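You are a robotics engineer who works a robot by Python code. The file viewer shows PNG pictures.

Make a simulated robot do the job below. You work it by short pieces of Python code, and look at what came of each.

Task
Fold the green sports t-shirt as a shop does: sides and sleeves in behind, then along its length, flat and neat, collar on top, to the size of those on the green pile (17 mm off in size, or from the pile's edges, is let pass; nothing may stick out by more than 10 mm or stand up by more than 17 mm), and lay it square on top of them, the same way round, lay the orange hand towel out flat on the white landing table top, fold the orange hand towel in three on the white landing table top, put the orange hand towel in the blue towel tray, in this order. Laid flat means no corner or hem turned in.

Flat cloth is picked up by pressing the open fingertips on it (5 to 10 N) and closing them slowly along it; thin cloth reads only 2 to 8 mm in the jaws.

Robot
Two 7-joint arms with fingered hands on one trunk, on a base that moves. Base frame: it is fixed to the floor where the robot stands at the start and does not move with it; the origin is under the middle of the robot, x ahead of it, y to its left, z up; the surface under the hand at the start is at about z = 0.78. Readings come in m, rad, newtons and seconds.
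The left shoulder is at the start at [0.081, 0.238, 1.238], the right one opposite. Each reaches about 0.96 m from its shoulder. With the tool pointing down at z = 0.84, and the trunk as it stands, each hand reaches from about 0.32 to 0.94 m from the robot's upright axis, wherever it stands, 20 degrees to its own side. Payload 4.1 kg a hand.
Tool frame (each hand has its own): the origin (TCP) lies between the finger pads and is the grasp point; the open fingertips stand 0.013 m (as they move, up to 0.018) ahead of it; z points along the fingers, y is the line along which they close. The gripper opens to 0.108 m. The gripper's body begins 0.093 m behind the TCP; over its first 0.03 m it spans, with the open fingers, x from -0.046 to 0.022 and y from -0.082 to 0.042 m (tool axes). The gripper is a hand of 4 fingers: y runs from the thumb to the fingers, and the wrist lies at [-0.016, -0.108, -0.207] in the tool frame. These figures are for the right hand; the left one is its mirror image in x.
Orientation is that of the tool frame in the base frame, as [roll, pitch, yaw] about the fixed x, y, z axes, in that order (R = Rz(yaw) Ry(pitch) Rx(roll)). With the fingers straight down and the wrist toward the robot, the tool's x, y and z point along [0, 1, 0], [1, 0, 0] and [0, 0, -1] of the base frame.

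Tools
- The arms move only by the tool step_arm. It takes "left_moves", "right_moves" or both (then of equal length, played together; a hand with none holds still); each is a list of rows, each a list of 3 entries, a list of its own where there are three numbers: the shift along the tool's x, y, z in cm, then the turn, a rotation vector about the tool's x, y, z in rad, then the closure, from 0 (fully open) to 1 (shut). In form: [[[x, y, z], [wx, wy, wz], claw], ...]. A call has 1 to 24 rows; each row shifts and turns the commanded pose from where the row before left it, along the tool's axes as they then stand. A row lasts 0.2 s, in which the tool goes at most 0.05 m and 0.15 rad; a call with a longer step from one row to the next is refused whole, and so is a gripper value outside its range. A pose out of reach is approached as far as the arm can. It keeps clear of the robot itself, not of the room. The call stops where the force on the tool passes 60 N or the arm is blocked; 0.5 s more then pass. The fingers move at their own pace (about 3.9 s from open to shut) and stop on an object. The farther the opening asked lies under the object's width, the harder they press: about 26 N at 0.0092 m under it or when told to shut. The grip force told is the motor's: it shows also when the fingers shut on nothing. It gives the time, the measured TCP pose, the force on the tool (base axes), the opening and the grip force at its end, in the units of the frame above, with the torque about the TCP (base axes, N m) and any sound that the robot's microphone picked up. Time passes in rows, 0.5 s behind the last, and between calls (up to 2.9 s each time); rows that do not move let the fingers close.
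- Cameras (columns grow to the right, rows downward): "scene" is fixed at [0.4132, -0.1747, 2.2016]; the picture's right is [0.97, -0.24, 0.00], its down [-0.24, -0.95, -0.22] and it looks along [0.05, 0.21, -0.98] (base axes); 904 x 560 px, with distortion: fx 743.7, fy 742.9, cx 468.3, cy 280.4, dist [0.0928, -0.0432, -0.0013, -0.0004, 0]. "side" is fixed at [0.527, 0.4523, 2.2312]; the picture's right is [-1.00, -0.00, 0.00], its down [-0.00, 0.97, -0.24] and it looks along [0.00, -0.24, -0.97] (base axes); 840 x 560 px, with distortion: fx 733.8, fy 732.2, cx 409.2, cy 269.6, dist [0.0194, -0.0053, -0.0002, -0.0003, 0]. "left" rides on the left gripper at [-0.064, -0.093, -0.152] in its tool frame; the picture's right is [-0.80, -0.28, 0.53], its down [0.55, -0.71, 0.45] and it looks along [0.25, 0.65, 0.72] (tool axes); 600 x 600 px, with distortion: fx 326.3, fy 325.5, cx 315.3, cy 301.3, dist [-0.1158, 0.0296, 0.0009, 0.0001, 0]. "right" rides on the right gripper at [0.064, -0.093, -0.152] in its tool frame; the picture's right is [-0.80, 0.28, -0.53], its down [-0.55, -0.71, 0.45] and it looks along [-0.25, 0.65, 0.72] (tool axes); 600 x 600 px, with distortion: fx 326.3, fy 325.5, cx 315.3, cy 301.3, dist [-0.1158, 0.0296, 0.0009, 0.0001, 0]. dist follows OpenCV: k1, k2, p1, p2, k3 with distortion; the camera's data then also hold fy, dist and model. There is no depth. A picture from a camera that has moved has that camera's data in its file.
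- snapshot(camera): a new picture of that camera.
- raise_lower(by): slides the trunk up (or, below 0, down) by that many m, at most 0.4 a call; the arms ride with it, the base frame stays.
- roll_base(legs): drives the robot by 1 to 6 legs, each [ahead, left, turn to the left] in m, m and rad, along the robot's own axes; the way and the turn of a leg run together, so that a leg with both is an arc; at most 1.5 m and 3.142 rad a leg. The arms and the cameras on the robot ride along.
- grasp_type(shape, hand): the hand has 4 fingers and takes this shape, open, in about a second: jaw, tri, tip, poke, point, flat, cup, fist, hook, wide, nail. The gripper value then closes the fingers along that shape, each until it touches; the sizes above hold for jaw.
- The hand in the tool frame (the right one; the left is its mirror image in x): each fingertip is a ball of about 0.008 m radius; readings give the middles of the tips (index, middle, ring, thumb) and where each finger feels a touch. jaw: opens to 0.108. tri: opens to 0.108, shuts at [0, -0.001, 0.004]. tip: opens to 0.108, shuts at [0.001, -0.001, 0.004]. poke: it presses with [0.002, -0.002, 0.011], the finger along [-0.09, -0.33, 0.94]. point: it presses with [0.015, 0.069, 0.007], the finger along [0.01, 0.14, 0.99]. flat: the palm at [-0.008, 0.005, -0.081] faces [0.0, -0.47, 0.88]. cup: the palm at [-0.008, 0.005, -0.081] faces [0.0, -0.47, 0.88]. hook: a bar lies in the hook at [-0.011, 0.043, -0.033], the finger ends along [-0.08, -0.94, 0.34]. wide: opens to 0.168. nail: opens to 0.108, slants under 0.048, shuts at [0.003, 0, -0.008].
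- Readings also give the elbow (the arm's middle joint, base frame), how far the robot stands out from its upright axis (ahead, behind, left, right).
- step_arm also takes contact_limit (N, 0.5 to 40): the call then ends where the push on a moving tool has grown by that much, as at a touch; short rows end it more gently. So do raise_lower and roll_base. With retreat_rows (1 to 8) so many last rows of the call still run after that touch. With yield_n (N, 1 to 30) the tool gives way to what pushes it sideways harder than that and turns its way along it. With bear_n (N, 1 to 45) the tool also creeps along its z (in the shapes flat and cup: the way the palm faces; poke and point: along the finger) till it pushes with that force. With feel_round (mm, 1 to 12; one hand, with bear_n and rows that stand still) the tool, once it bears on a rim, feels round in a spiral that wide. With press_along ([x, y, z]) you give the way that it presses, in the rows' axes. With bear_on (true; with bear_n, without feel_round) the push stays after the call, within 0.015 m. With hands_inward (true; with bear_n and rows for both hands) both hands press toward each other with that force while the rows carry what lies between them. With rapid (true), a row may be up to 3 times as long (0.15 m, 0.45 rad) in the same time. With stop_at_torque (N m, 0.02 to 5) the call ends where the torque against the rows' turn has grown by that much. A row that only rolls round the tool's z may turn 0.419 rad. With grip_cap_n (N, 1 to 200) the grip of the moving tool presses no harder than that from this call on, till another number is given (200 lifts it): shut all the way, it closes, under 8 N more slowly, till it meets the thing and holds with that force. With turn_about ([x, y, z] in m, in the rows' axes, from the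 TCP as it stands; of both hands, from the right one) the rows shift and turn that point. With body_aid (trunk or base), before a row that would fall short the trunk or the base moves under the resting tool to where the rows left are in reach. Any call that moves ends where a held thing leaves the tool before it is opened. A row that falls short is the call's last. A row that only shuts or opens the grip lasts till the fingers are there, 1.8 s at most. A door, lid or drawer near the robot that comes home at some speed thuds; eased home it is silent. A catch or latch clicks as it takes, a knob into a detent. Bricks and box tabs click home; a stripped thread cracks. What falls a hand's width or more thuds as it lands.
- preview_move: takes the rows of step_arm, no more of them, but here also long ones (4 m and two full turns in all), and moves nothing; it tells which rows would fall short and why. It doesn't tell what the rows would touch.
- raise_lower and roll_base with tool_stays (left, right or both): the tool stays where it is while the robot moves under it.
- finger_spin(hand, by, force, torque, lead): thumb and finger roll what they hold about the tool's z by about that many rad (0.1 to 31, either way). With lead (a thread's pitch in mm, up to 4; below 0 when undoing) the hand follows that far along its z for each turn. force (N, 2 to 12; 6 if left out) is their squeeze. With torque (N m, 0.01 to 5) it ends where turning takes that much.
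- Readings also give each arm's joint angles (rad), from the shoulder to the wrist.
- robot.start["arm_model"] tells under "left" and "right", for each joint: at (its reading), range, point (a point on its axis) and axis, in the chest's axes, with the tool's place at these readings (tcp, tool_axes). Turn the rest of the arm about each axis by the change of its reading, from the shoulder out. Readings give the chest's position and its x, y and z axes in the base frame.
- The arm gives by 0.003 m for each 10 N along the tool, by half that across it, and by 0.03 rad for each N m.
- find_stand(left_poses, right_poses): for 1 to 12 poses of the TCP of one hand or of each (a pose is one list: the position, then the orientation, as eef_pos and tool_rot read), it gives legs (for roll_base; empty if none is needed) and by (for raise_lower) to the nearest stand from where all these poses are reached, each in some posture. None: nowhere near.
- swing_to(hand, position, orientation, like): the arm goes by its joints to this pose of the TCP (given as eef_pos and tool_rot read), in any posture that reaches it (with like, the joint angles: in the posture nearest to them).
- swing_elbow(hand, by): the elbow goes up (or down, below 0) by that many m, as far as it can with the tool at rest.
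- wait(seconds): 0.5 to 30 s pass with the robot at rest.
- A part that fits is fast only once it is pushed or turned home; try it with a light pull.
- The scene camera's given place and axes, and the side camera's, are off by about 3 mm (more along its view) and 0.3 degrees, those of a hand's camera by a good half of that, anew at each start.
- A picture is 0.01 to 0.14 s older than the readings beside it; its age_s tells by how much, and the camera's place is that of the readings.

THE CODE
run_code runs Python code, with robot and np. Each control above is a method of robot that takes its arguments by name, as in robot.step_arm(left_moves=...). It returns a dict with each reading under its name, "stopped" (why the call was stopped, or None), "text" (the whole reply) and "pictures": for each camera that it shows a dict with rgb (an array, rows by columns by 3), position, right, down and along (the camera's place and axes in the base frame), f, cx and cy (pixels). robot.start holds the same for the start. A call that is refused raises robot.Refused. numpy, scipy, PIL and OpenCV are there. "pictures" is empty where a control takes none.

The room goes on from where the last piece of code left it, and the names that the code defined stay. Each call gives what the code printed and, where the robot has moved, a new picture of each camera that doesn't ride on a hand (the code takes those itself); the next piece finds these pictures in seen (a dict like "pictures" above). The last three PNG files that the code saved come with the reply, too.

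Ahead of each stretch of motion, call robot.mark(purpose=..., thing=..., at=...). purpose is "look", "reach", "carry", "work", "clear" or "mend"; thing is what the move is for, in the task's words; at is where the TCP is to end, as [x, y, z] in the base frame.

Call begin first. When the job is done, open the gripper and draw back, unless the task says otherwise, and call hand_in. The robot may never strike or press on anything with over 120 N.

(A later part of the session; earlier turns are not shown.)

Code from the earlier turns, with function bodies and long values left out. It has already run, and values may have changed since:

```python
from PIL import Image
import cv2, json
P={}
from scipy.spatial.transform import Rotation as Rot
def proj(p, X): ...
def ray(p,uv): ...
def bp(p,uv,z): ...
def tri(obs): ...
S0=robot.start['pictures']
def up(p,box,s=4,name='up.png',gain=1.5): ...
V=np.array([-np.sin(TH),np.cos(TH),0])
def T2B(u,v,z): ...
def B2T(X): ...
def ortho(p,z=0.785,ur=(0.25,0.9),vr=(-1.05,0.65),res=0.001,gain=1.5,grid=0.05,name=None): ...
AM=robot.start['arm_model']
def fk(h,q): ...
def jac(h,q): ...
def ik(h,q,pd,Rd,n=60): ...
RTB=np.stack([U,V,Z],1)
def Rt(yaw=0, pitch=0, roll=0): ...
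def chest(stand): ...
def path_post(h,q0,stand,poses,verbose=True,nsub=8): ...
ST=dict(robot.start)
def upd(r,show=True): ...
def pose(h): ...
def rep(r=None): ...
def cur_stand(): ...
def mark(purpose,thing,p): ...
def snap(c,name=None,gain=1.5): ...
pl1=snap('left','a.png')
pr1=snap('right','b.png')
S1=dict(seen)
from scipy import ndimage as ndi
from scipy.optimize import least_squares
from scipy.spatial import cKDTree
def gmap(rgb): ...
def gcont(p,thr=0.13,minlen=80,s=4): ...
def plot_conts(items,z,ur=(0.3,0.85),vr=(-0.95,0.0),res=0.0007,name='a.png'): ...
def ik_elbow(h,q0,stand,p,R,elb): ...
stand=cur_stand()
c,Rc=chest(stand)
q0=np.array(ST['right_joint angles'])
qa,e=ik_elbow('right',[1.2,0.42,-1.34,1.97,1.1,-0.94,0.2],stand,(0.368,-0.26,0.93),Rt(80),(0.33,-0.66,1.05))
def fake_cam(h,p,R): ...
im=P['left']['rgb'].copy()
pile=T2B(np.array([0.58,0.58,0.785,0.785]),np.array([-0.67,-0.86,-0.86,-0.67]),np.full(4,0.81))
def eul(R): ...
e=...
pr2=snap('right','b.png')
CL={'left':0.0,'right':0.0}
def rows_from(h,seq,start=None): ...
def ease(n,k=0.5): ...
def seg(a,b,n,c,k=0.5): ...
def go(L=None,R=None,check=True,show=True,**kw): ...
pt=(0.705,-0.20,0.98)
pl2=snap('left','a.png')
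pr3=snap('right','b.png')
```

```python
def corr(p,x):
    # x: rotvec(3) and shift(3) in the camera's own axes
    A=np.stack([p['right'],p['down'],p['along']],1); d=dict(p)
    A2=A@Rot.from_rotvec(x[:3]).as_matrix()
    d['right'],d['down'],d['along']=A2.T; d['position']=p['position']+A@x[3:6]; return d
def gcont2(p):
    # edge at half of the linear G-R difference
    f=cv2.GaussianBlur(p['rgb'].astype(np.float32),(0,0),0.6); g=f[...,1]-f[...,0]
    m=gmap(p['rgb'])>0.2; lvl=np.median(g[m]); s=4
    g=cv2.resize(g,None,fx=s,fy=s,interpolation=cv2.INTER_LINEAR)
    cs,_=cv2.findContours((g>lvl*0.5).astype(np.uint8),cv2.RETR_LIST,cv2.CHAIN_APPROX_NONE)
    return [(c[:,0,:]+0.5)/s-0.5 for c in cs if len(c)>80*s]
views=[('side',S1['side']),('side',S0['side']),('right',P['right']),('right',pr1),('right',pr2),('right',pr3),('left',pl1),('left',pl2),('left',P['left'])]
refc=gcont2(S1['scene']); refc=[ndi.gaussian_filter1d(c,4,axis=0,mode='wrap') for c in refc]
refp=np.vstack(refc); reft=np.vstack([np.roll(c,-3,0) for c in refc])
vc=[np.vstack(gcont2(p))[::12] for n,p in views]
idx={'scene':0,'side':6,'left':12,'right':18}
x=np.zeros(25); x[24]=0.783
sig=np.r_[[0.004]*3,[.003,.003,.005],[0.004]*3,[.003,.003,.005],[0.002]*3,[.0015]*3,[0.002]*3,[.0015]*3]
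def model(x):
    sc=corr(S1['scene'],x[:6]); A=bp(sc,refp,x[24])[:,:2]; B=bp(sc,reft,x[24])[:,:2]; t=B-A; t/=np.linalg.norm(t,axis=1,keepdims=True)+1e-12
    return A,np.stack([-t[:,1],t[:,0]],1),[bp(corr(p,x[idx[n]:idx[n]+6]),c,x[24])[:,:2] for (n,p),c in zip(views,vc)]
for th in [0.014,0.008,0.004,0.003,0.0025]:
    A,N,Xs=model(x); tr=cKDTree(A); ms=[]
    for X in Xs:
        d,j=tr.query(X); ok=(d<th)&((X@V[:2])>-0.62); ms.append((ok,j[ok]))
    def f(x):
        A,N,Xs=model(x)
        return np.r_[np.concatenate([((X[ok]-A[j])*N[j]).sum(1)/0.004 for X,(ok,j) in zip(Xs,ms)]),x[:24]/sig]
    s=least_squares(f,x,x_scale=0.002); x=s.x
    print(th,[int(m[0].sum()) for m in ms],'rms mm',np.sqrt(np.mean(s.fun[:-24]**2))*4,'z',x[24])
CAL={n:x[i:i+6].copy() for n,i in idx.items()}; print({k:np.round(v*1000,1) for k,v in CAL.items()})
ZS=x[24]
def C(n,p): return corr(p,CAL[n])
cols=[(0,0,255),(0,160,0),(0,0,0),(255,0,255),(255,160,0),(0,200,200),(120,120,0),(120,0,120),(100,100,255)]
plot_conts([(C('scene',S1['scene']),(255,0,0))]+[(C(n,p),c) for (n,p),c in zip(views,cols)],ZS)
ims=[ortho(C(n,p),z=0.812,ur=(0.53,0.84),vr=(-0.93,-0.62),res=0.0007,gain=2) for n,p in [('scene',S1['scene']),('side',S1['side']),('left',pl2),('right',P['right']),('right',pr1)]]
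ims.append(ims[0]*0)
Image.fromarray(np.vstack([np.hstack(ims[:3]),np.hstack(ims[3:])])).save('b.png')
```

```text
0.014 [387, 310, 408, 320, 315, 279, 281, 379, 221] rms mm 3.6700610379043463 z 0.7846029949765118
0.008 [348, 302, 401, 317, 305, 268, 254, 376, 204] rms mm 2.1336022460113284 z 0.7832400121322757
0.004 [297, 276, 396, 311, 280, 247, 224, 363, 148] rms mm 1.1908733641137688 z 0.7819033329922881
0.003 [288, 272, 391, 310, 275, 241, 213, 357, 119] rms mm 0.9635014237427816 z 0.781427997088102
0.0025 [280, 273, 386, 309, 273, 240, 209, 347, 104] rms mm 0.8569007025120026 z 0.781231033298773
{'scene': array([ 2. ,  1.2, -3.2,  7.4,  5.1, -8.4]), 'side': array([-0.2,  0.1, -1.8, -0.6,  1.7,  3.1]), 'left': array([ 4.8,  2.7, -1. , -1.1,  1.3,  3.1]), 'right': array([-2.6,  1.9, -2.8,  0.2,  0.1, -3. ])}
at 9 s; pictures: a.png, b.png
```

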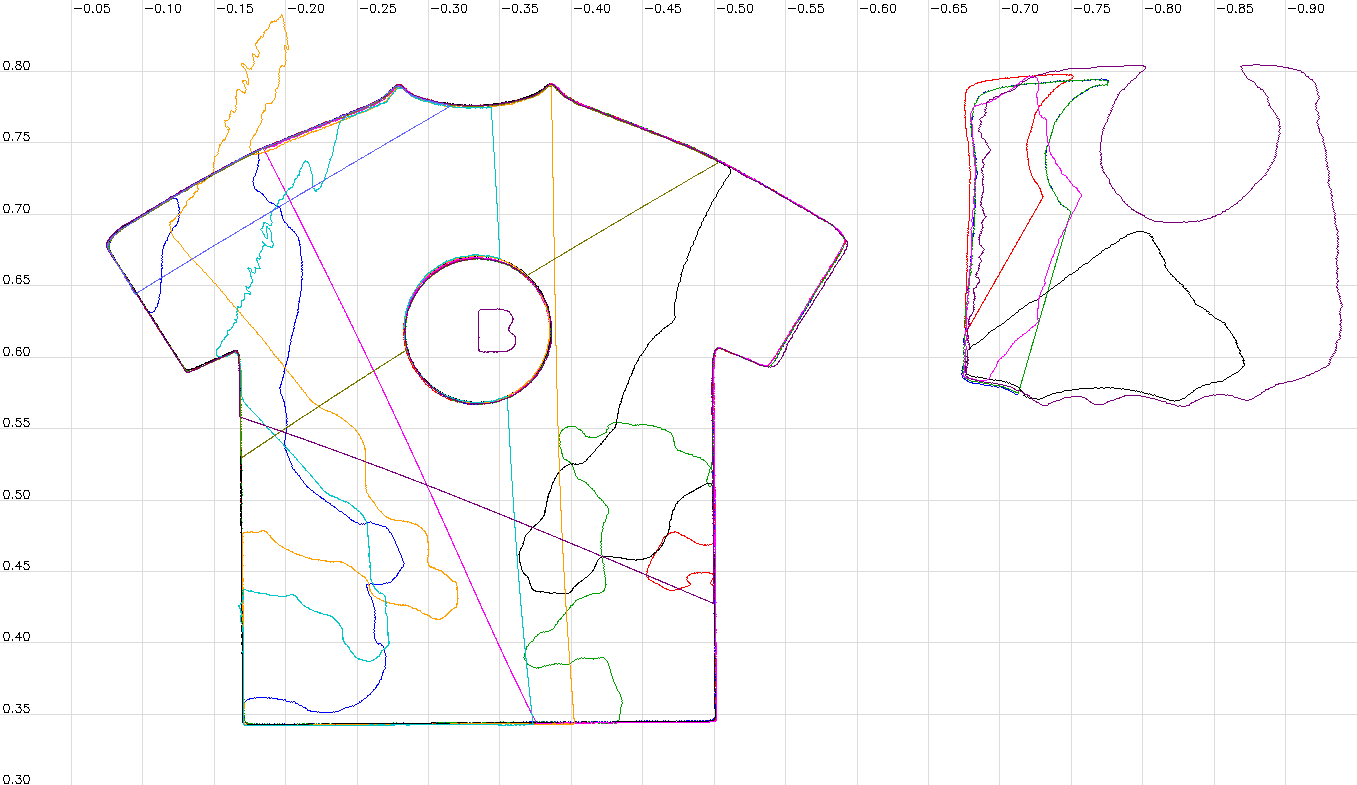

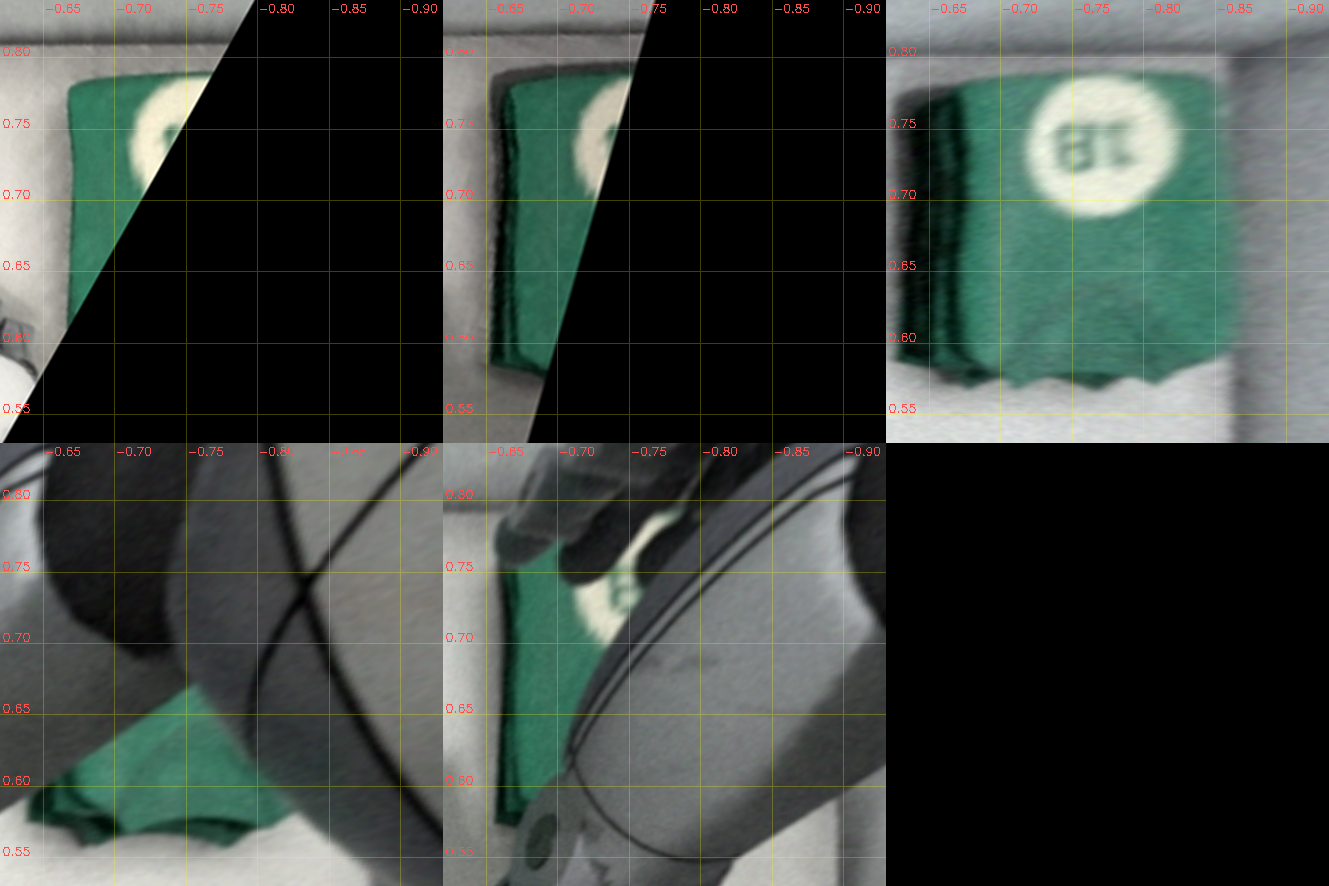

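```python
def hold(h,n,c0,c1=None):
    cs=np.linspace(c0,c0 if c1 is None else c1,n+1)[1:]
    return [[[0,0,0],[0,0,0],float(c)] for c in cs]
pL=np.array((0.742,-0.2385,0.802));pR=np.array((0.365,-0.2415,0.802))
mark('reach','green sports t-shirt',pL)
r=go(L=seg(pose('left'),(pL,Rt(-82)),8,0.52,k=0.8),R=seg(pose('right'),(pR,Rt(84)),8,0.52,k=0.8))
r=upd(robot.step_arm(left_moves=hold('left',6,0.52),right_moves=hold('right',6,0.52),bear_n=6))
print(r['text'][:400])
pl=snap('left','a.png');pr=snap('right','b.png')
```

```text
left p [ 0.7418 -0.2384  0.8035] yaw -82.1 z [ 0.  0. -1.] F [-2.2 -0.8  0.2] w 0.05 gf 0.1 elb [0.44 0.05 1.01] q [ 0.68  0.61 -0.52  1.38  1.23 -1.2  -0.69]
right p [ 0.3643 -0.241   0.8018] yaw 84.1 z [-0. -0. -1.] F [-0.  -0.4 -2.3] w 0.0518 gf 0.1 elb [ 0.25 -0.67  1.  ] q [ 0.8   0.43 -1.42  2.14  0.8  -1.03  0.04]
t 12.2 base [-0.001 -0.251] hd -17.0 chest z 1.2355 out [0.77, 0.29, 0.5, 0.4]
{"left joints allow a turn about the tool's z of": [0.873, -3.316], "right joints allow a turn about the tool's z of": [1.92, -3.665]}
left p [ 0.7414 -0.2395  0.7942] yaw -82.1 z [ 0. -0. -1.] F [-2.8 -0.2  5. ] w 0.0504 gf 0.0 elb [0.44 0.05 1.01] q [ 0.67  0.59 -0.52  1.35  1.23 -1.18 -0.71]
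right p [ 0.3647 -0.2407  0.794 ] yaw 84.1 z [ 0.  0. -1.] F [-1.4 -0.8  7. ] w 0.0522 gf 0.0 elb [ 0.25 -0.67  0.99] q [ 0.79  0.42 -1.43  2.12  0.8  -1.02  0.02]
t 13.9 base [-0.001 -0.251] hd -17.0 chest z 1.2356 out [0.77, 0.29, 0.5, 0.4]
{'left_mean force': [-2.1, -1.31, 2.14], 'right_mean force': [-0.28, -0.57, 3.17], "left joints allow a turn about the tool's z of": [0.873, -3.316], "right joints allow a turn about the tool's z of": [1.92, -3.665]}
time: 13.9
left_eef_pos: [0.7789, -0.0177, 0.7942]
left_tool_rot: [3.138, -0.003, 0.428]
left_wrist_force: [-2.6, -1.0, 5.0]
left_mean force: [-2.1, -1.31, 2.14]
left_ft_torque: [0.14, -0.24, 0.29]
left_gripper_width: 0.0504
left_grip_force: 0.0
left_shape: jaw
left_fingertips: [[-0.0091, 0.0328, 0.0037], [0.0096, 0.0334, 0.0045], [0.027, 0.0344, 0.0003], [0.0032, -0.0341, 0.0031]]
left_joint angl
at 14 s; pictures: scene, side, a.png, b.png
```

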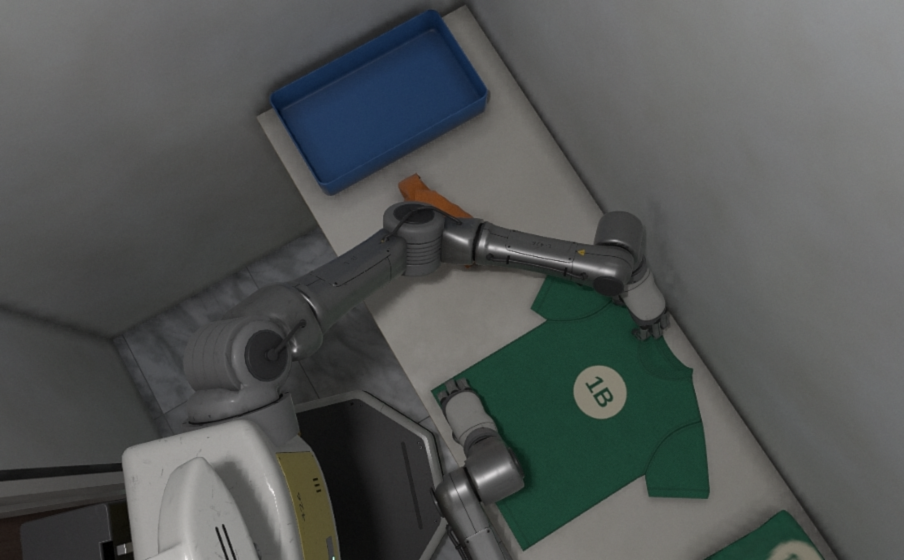

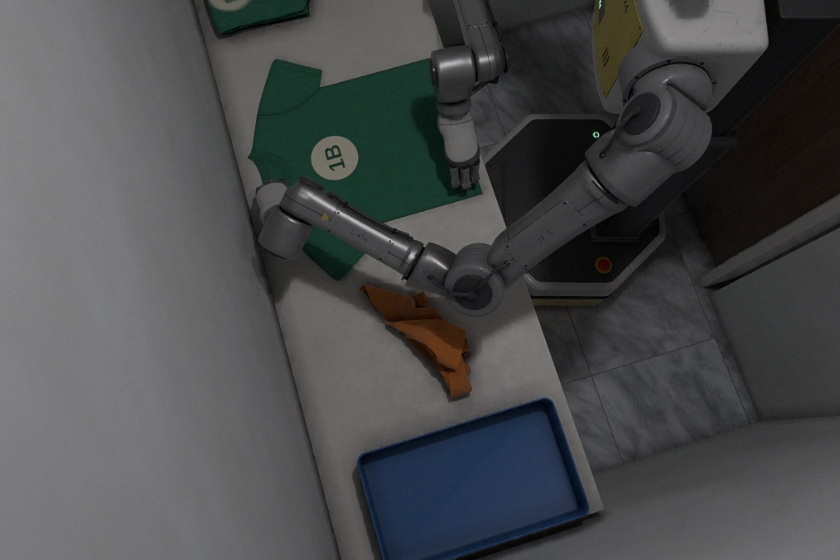

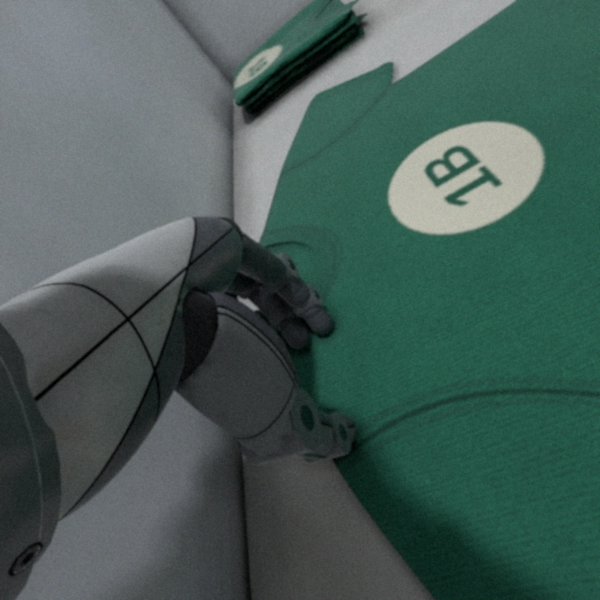

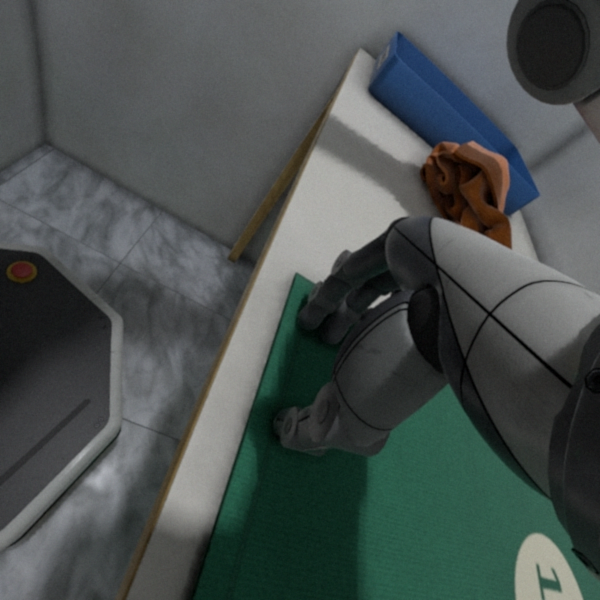

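```python
mark('work','green sports t-shirt',pose('left')[0])
r=upd(robot.step_arm(left_moves=hold('left',12,0.52,1.0)+hold('left',2,1.0),right_moves=hold('right',12,0.52,1.0)+hold('right',2,1.0),bear_n=6))
print(ST['left_fingertips'],ST['right_fingertips'])
pl=snap('left','a.png',2);pr=snap('right','b.png',2)
```

```text
left p [ 0.7417 -0.2399  0.7927] yaw -82.2 z [ 0. -0. -1.] F [-3.8 -2.2  7.1] w 0.0105 gf 25.2 elb [0.44 0.04 1.01] q [ 0.67  0.59 -0.52  1.35  1.23 -1.18 -0.72]
right p [ 0.3649 -0.2411  0.7935] yaw 84.1 z [ 0.    0.01 -1.  ] F [2.7 1.2 5.5] w 0.008 gf 25.8 elb [ 0.25 -0.67  0.99] q [ 0.79  0.43 -1.43  2.12  0.8  -1.01  0.02]
t 19.2 base [-0.001 -0.251] hd -17.0 chest z 1.2356 out [0.76, 0.29, 0.49, 0.4]
{'left_mean force': [-2.01, -2.85, 5.7], 'right_mean force': [0.71, 0.64, 5.9], "left joints allow a turn about the tool's z of": [0.873, -3.316], "right joints allow a turn about the tool's z of": [1.92, -3.665]}
[[-0.008, 0.0122, 0.0032], [0.0093, 0.0121, 0.0023], [0.0276, 0.0089, -0.0001], [-0.0021, -0.0041, -0.0007]] [[0.0083, 0.0105, 0.0035], [-0.0095, 0.0123, 0.003], [-0.0279, 0.0087, 0.0011], [0.0023, -0.005, 0.0011]]
at 19 s; pictures: scene, side, a.png, b.png
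```

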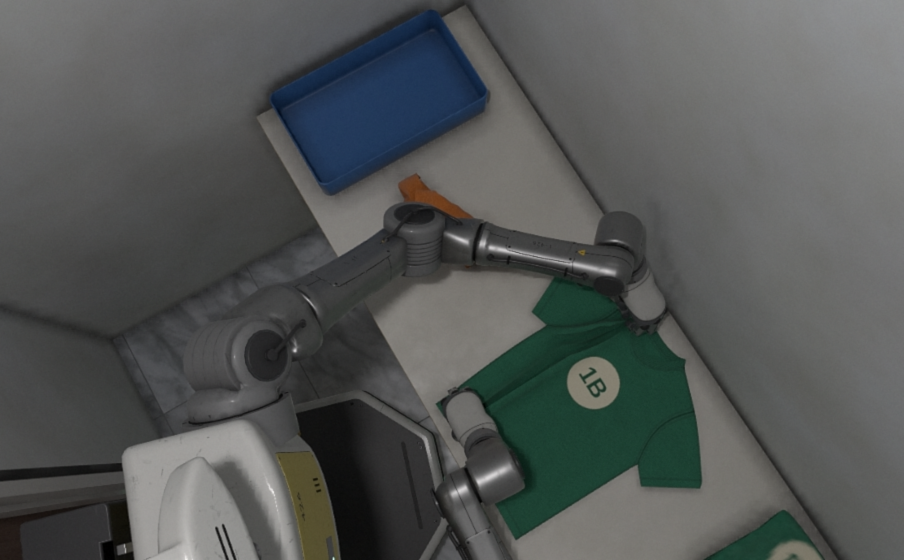

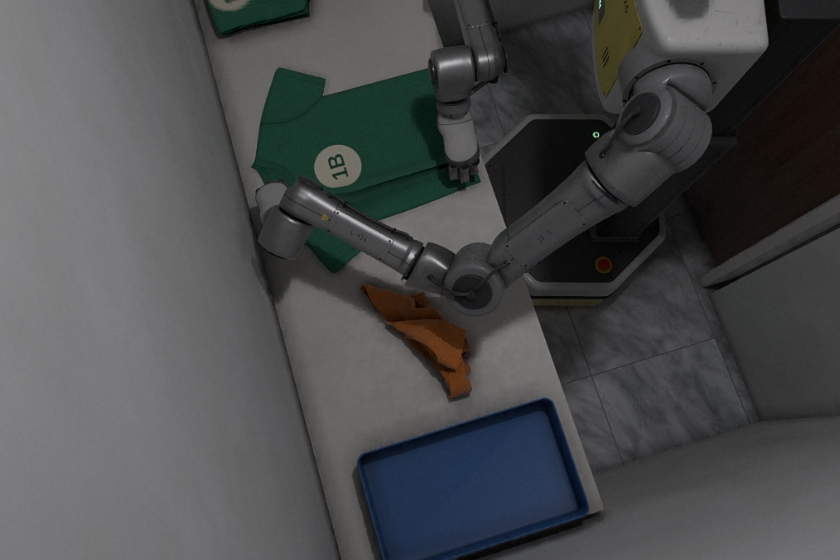

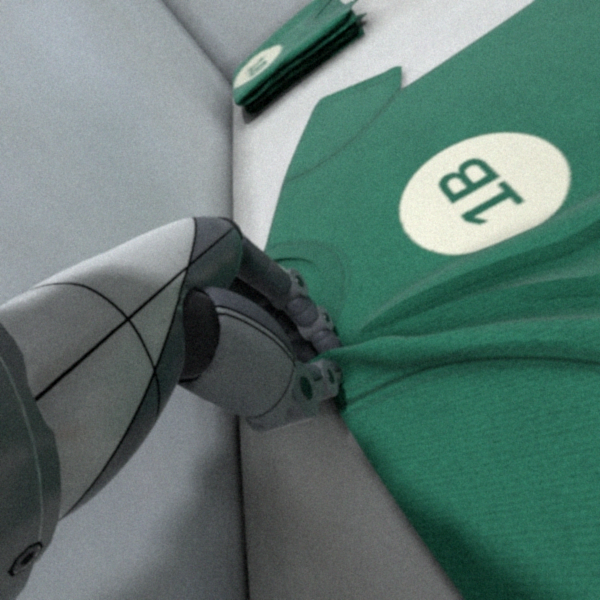

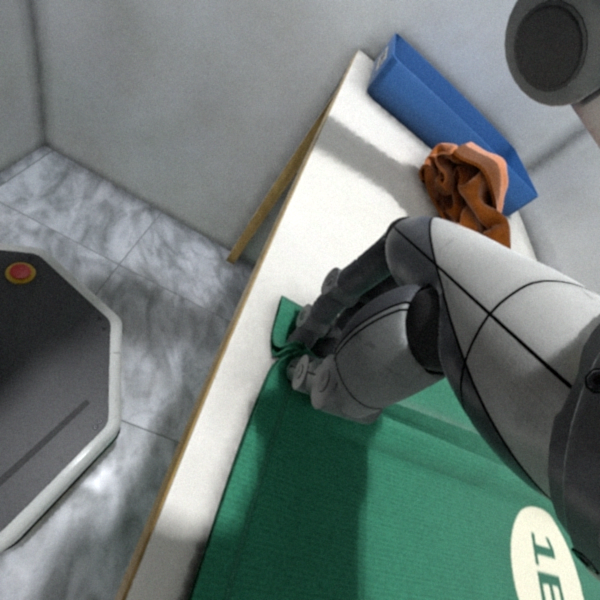

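```python
up(pl,(290,200,600,450),4,'a.png',gain=2.5)
up(pr,(240,270,380,410),7,'b.png',gain=2.8)
def both(S,z=0.783,ur=(0.3,0.83),vr=(-0.7,0.0),res=0.0008,name='c.png',gain=1.9,grid=0.05):
    Image.fromarray(np.hstack([ortho(C(n,S[n]),z=z,ur=ur,vr=vr,res=res,gain=gain,grid=grid) for n in('scene','side')])).save(name)
both(seen)
```

```text
at 19 s; pictures: a.png, b.png, c.png
```

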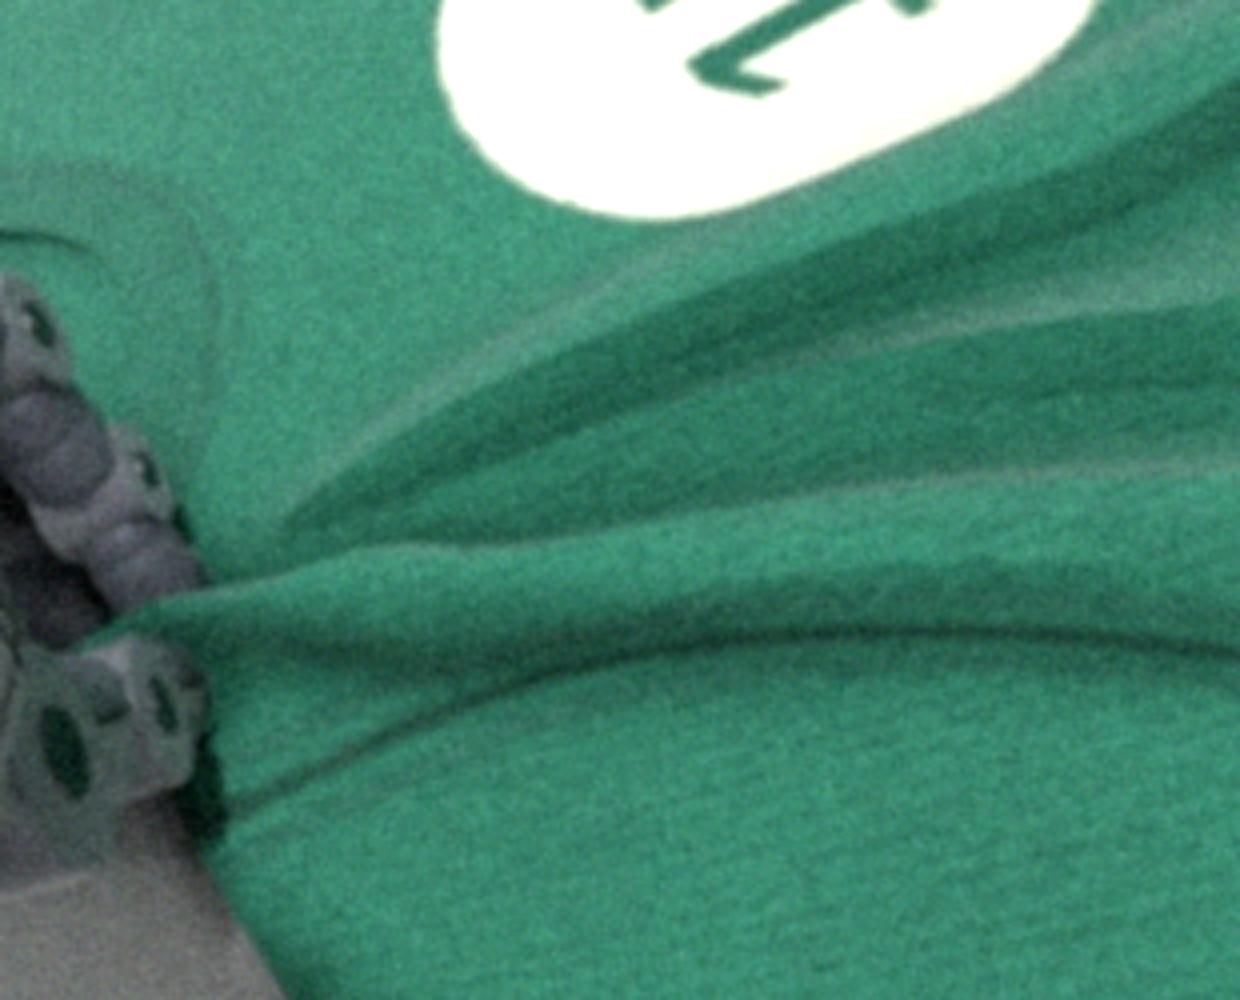

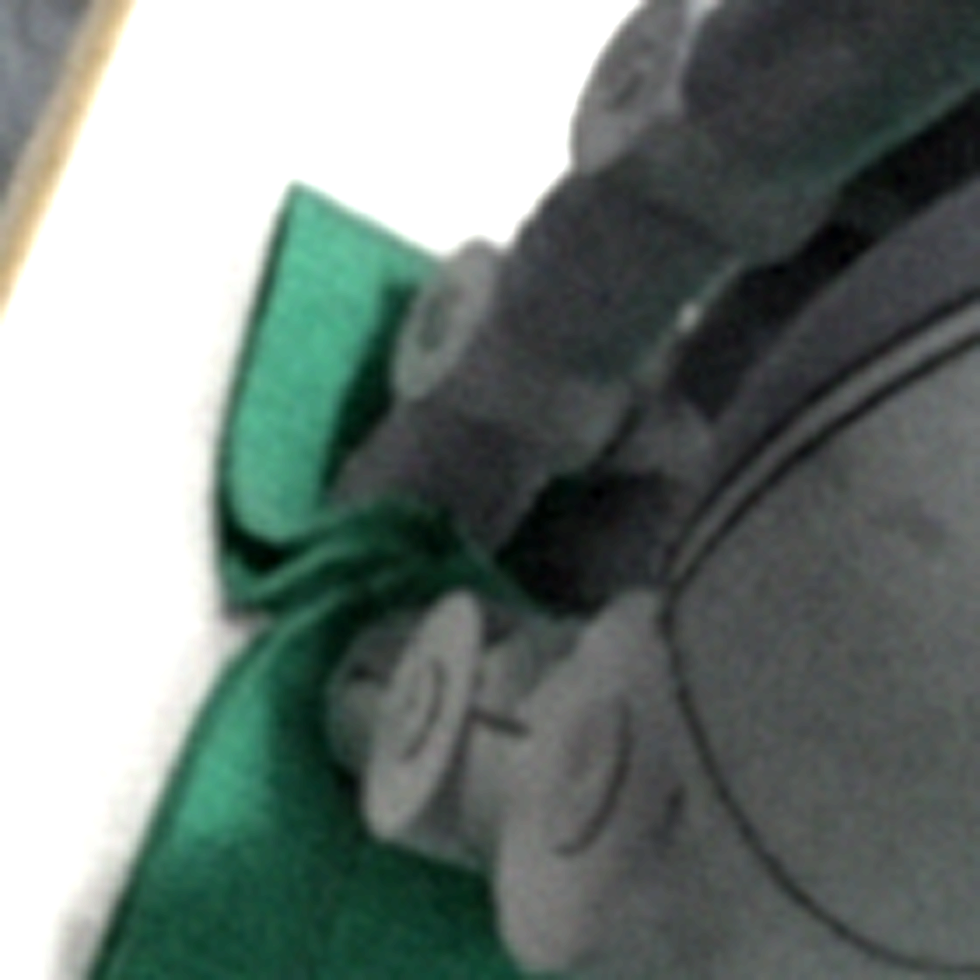

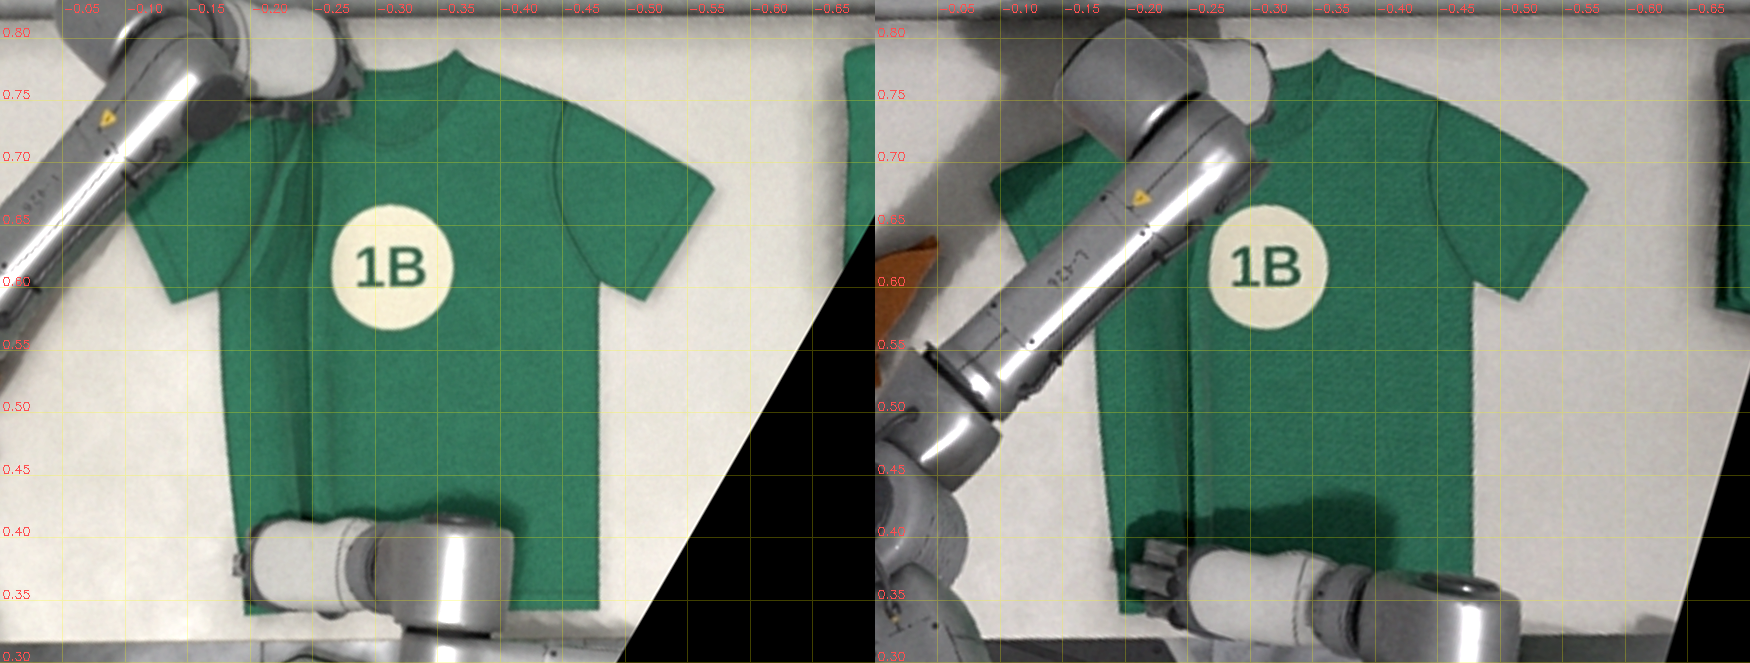

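```python
def bez(P_,n,k=0.6):
    P_=[np.array(p,float) for p in P_]
    t=np.linspace(0,1,400); Q=[np.tile(p,(400,1)) for p in P_]
    while len(Q)>1: Q=[a*(1-t[:,None])+b*t[:,None] for a,b in zip(Q[:-1],Q[1:])]
    Q=Q[0]; s=np.r_[0,np.cumsum(np.linalg.norm(np.diff(Q,axis=0),axis=1))]; s/=s[-1]
    return [np.array([np.interp(e,s,Q[:,i]) for i in range(3)]) for e in ease(n,k)]
(pL,RL),(pR,RR)=pose('left'),pose('right')
d=bez([(0,0,0),(0,0.01,0.2),(0,0.15,0.355)],18,k=0.8)
mark('work','green sports t-shirt',pL+d[-1])
r=go(L=[(pL+x,RL,1) for x in d],R=[(pR+x,RR,1) for x in d])
pl=snap('left','a.png',1.8);pr=snap('right','b.png',1.8)
```

```text
left p [ 0.7413 -0.0903  1.1459] yaw -82.1 z [ 0. -0. -1.] F [-1.4 -2.7 -1.5] w 0.0056 gf 25.7 elb [0.48 0.15 1.17] q [ 0.92  1.03 -0.2   1.59  1.65 -1.7  -0.5 ]
right p [ 0.3664 -0.0897  1.1449] yaw 84.1 z [ 0.  0. -1.] F [ 0.8 -0.7 -1.4] w 0.0073 gf 25.9 elb [ 0.41 -0.53  1.25] q [ 1.58  0.15 -1.01  2.12  1.36 -1.24  0.52]
t 23.4 base [-0.001 -0.251] hd -17.0 chest z 1.235 out [0.72, 0.29, 0.6, 0.31]
{"left joints allow a turn about the tool's z of": [2.269, -3.84], "right joints allow a turn about the tool's z of": [1.396, -1.571]}
at 24 s; pictures: scene, side, a.png, b.png
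```

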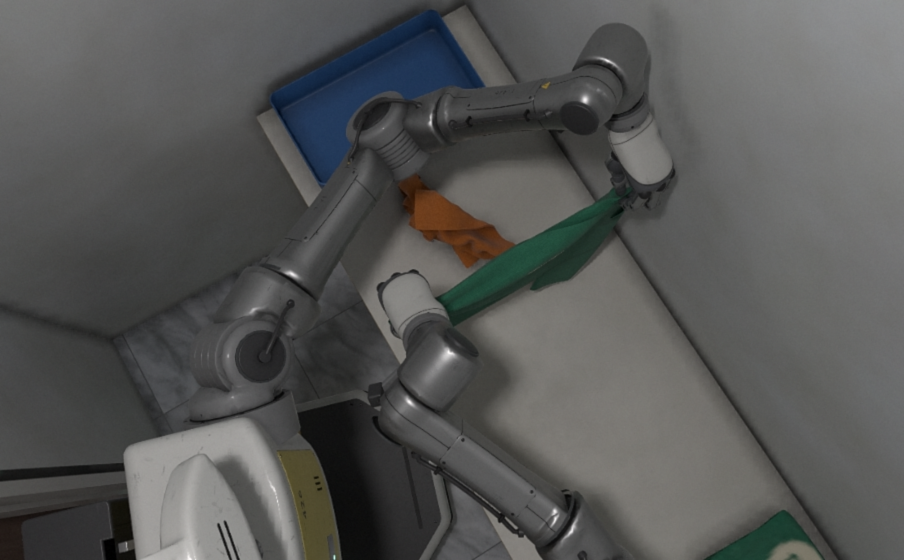

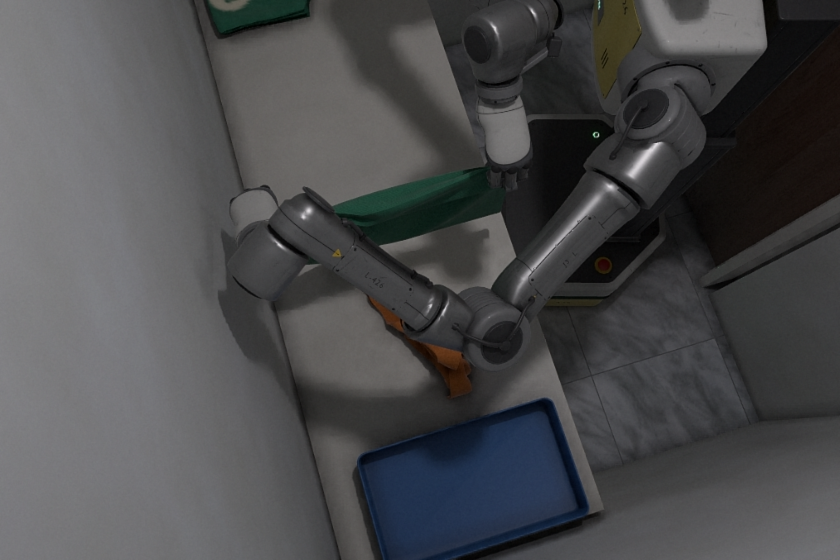

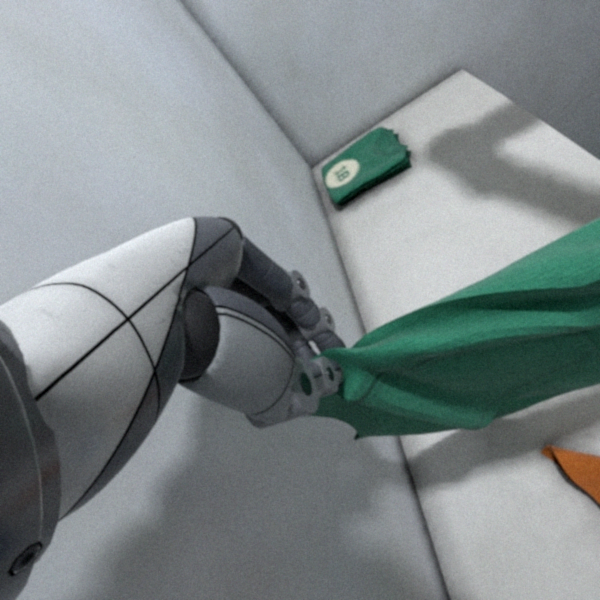

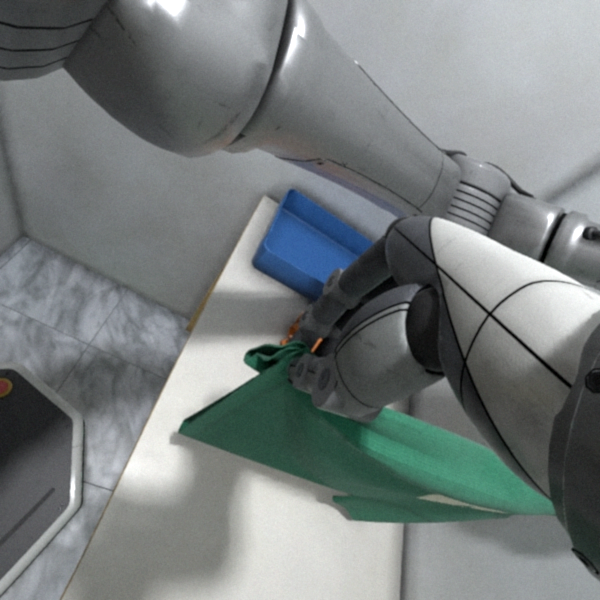

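```python
def triT(obs):
    X,res=tri([(C(n,p),uv) for n,p,uv in obs]); return np.round(B2T(X),4),res
up(pr,(160,320,580,560),3,'a.png',gain=2.2)
up(seen['scene'],(420,160,680,340),5,'b.png',gain=2.2)
up(pl,(300,220,600,470),4,'c.png',gain=2.2)
print(triT([('right',pr,(350,519)),('scene',seen['scene'],(572,278))]))
print(triT([('right',pr,(334,497)),('scene',seen['scene'],(532,289))]))
print(triT([('right',pr,(179,432)),('side',seen['side'],(501,211))]))
```

```text
(array([ 0.6934, -0.1183,  0.773 ]), [array([-0.2,  0.9]), array([-0.4, -0.6])])
(array([ 0.5991, -0.1062,  0.8512]), [array([-0.4,  2.2]), array([-0.9, -1.4])])
(array([ 0.3452, -0.0952,  0.8898]), [array([-2.2, -3.8]), array([-2.5, -0.9])])
at 24 s; pictures: a.png, b.png, c.png
```

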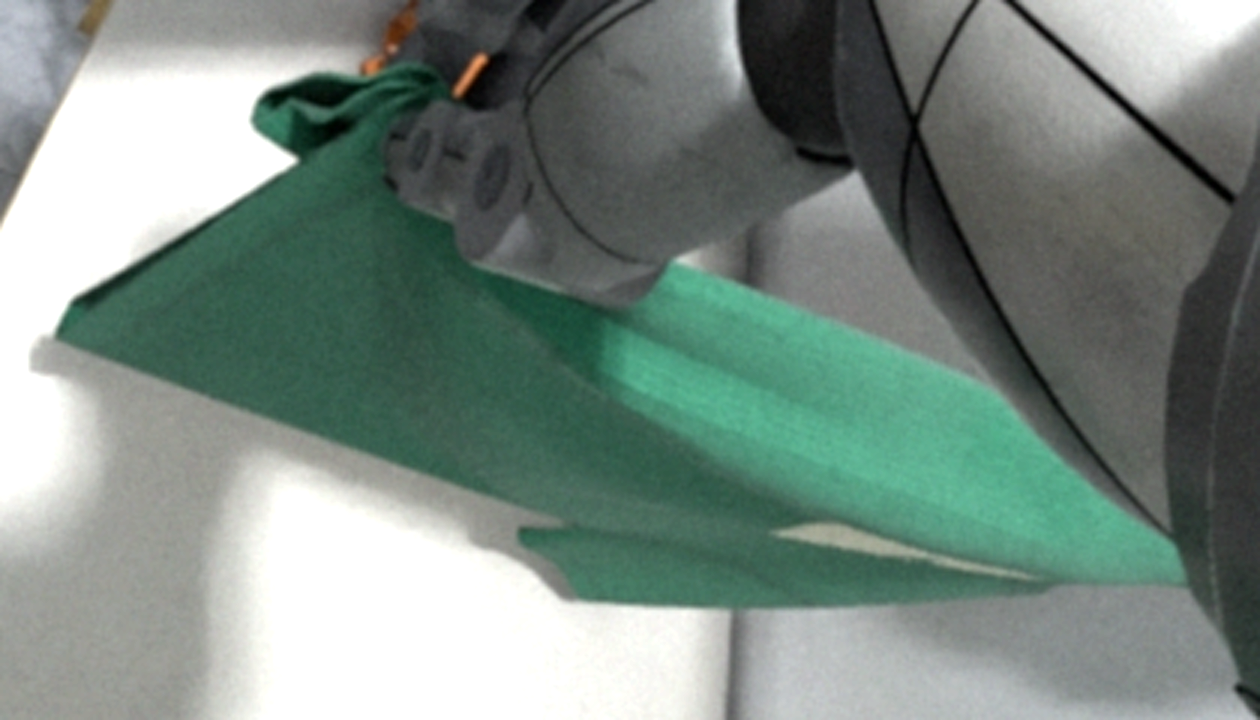

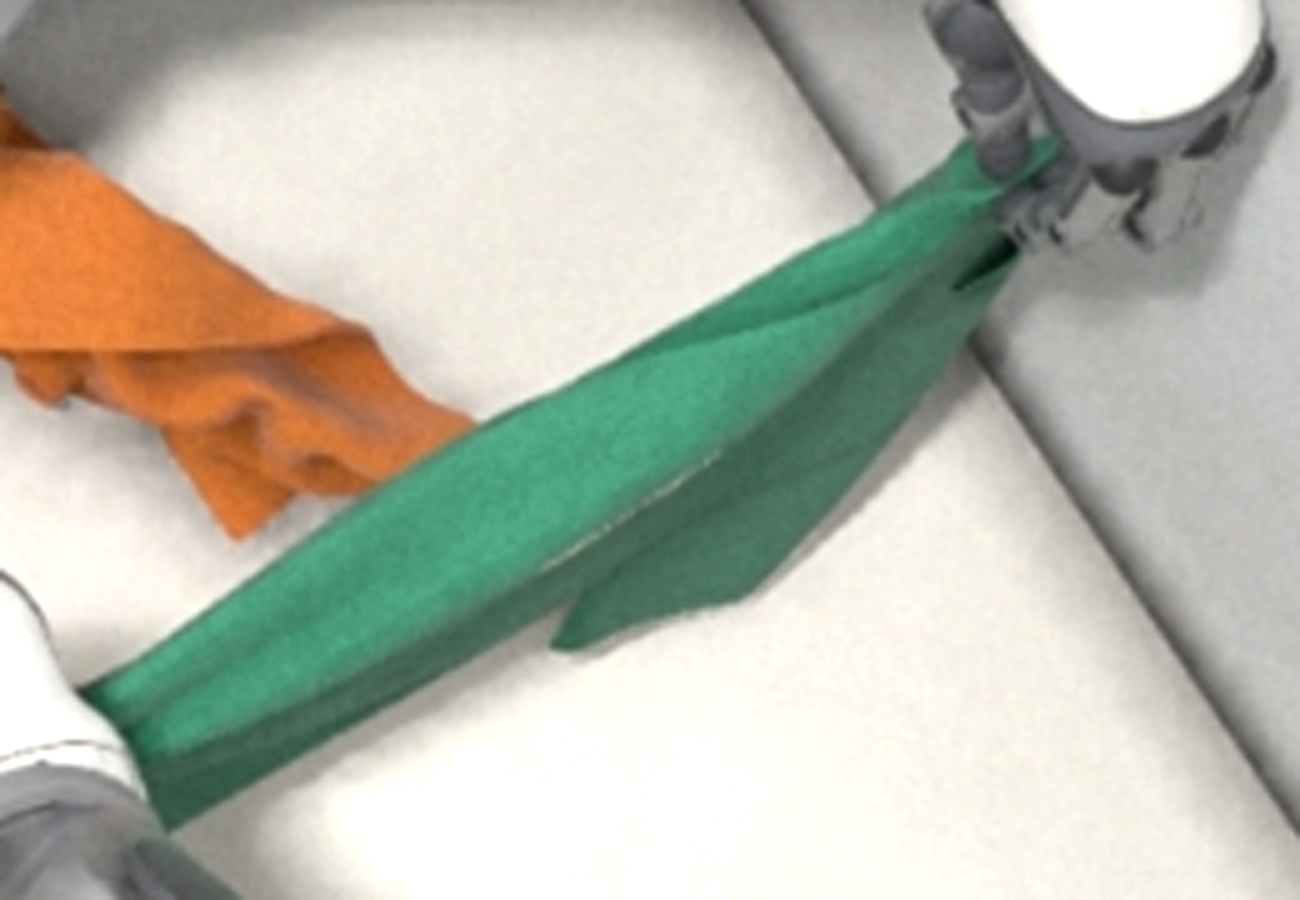

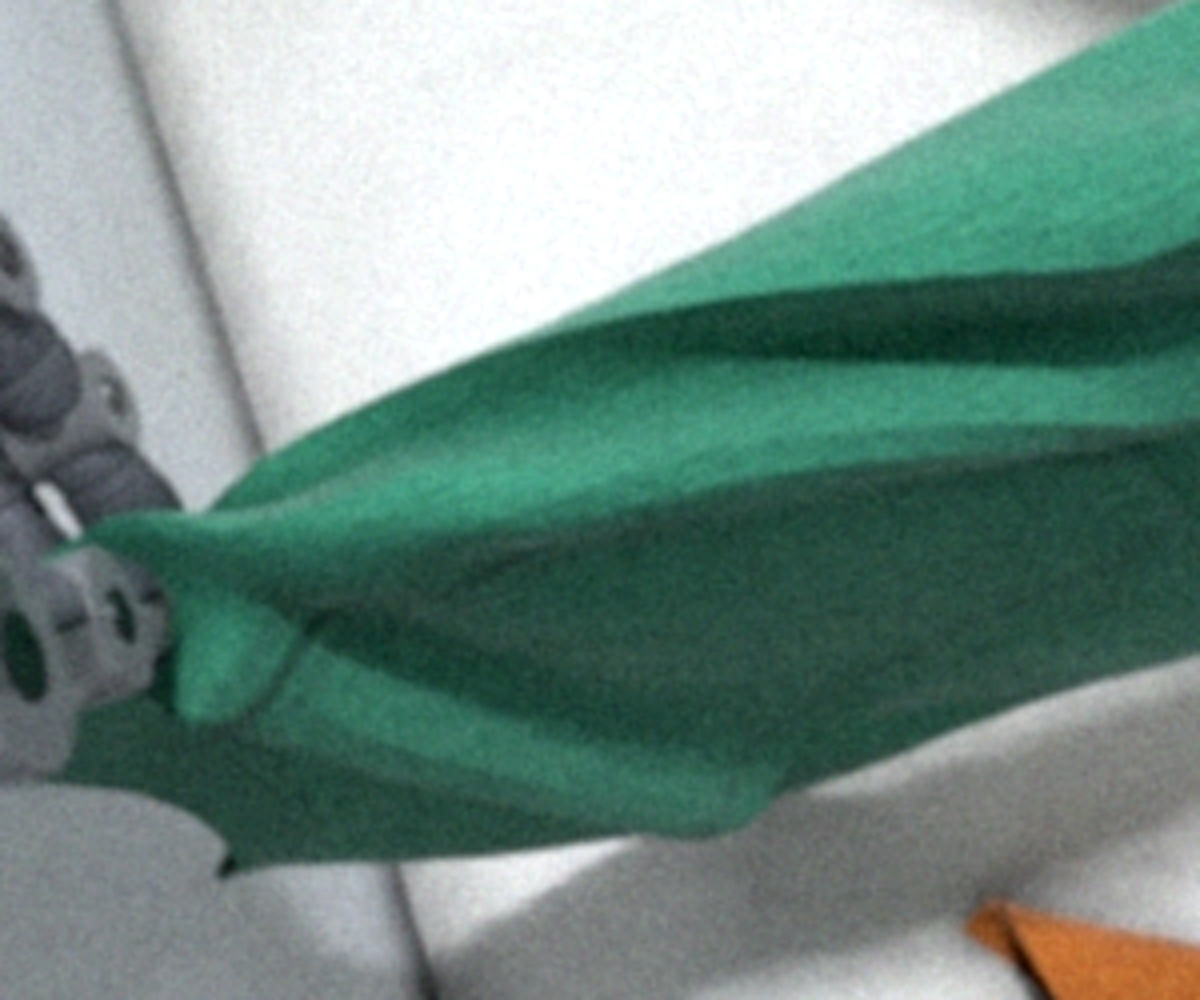

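```python
(pL,RL),(pR,RR)=pose('left'),pose('right')
def poly(P_,n,k=0.6,sm=25):
    P_=np.array(P_,float); s=np.r_[0,np.cumsum(np.linalg.norm(np.diff(P_[:,:3],axis=0),axis=1))]; t=np.linspace(0,s[-1],600)
    Q=np.stack([np.interp(t,s,P_[:,i]) for i in range(P_.shape[1])],1)
    if sm:
        pad=4*sm; E=np.vstack([2*Q[0]-Q[pad:0:-1],Q,2*Q[-1]-Q[-2:-pad-2:-1]]); Q=ndi.gaussian_filter1d(E,sm,axis=0)[pad:-pad]
    s=np.r_[0,np.cumsum(np.linalg.norm(np.diff(Q[:,:3],axis=0),axis=1))]; s/=s[-1]
    return [np.array([np.interp(e,s,Q[:,i]) for i in range(Q.shape[1])]) for e in ease(n,k)]
d=poly([(0,-0.09,1.146),(0,-0.08,1.185),(0,-0.125,1.165),(0,-0.455,0.820),(0,-0.485,0.804)],24,k=0.7,sm=10)
uL=np.linspace(0.7413,0.738,24); uR=np.r_[np.linspace(0.366,0.360,4),np.linspace(0.360,0.357,20)]
mark('work','green sports t-shirt',(0.738,-0.485,0.804))
r=go(L=[(x+[u,0,0],RL,1) for x,u in zip(d,uL)],R=[(x+[u,0,0],RR,1) for x,u in zip(d,uR)])
pl=snap('left','a.png',1.8);pr=snap('right','b.png',1.8)
```

```text
left p [ 0.7385 -0.4847  0.8027] yaw -82.1 z [ 0.01 -0.   -1.  ] F [-1.3 -0.5 -0.8] w 0.0056 gf 26.0 elb [ 0.47 -0.16  1.05] q [ 1.02  0.18 -0.71  0.87  1.12 -1.02 -0.59]
right p [ 0.3553 -0.4847  0.8028] yaw 84.1 z [-0.  0. -1.] F [ 2.3 -1.6  0.1] w 0.0073 gf 26.0 elb [ 0.14 -0.84  1.11] q [ 0.78  1.04 -1.33  2.27  1.27 -0.78 -0.48]
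t 30.0 base [-0.001 -0.251] hd -17.0 chest z 1.2331 out [0.83, 0.29, 0.31, 0.6]
{"left joints allow a turn about the tool's z of": [0.175, -1.92], "right joints allow a turn about the tool's z of": [2.793, -4.014]}
at 30 s; pictures: scene, side, a.png, b.png
```

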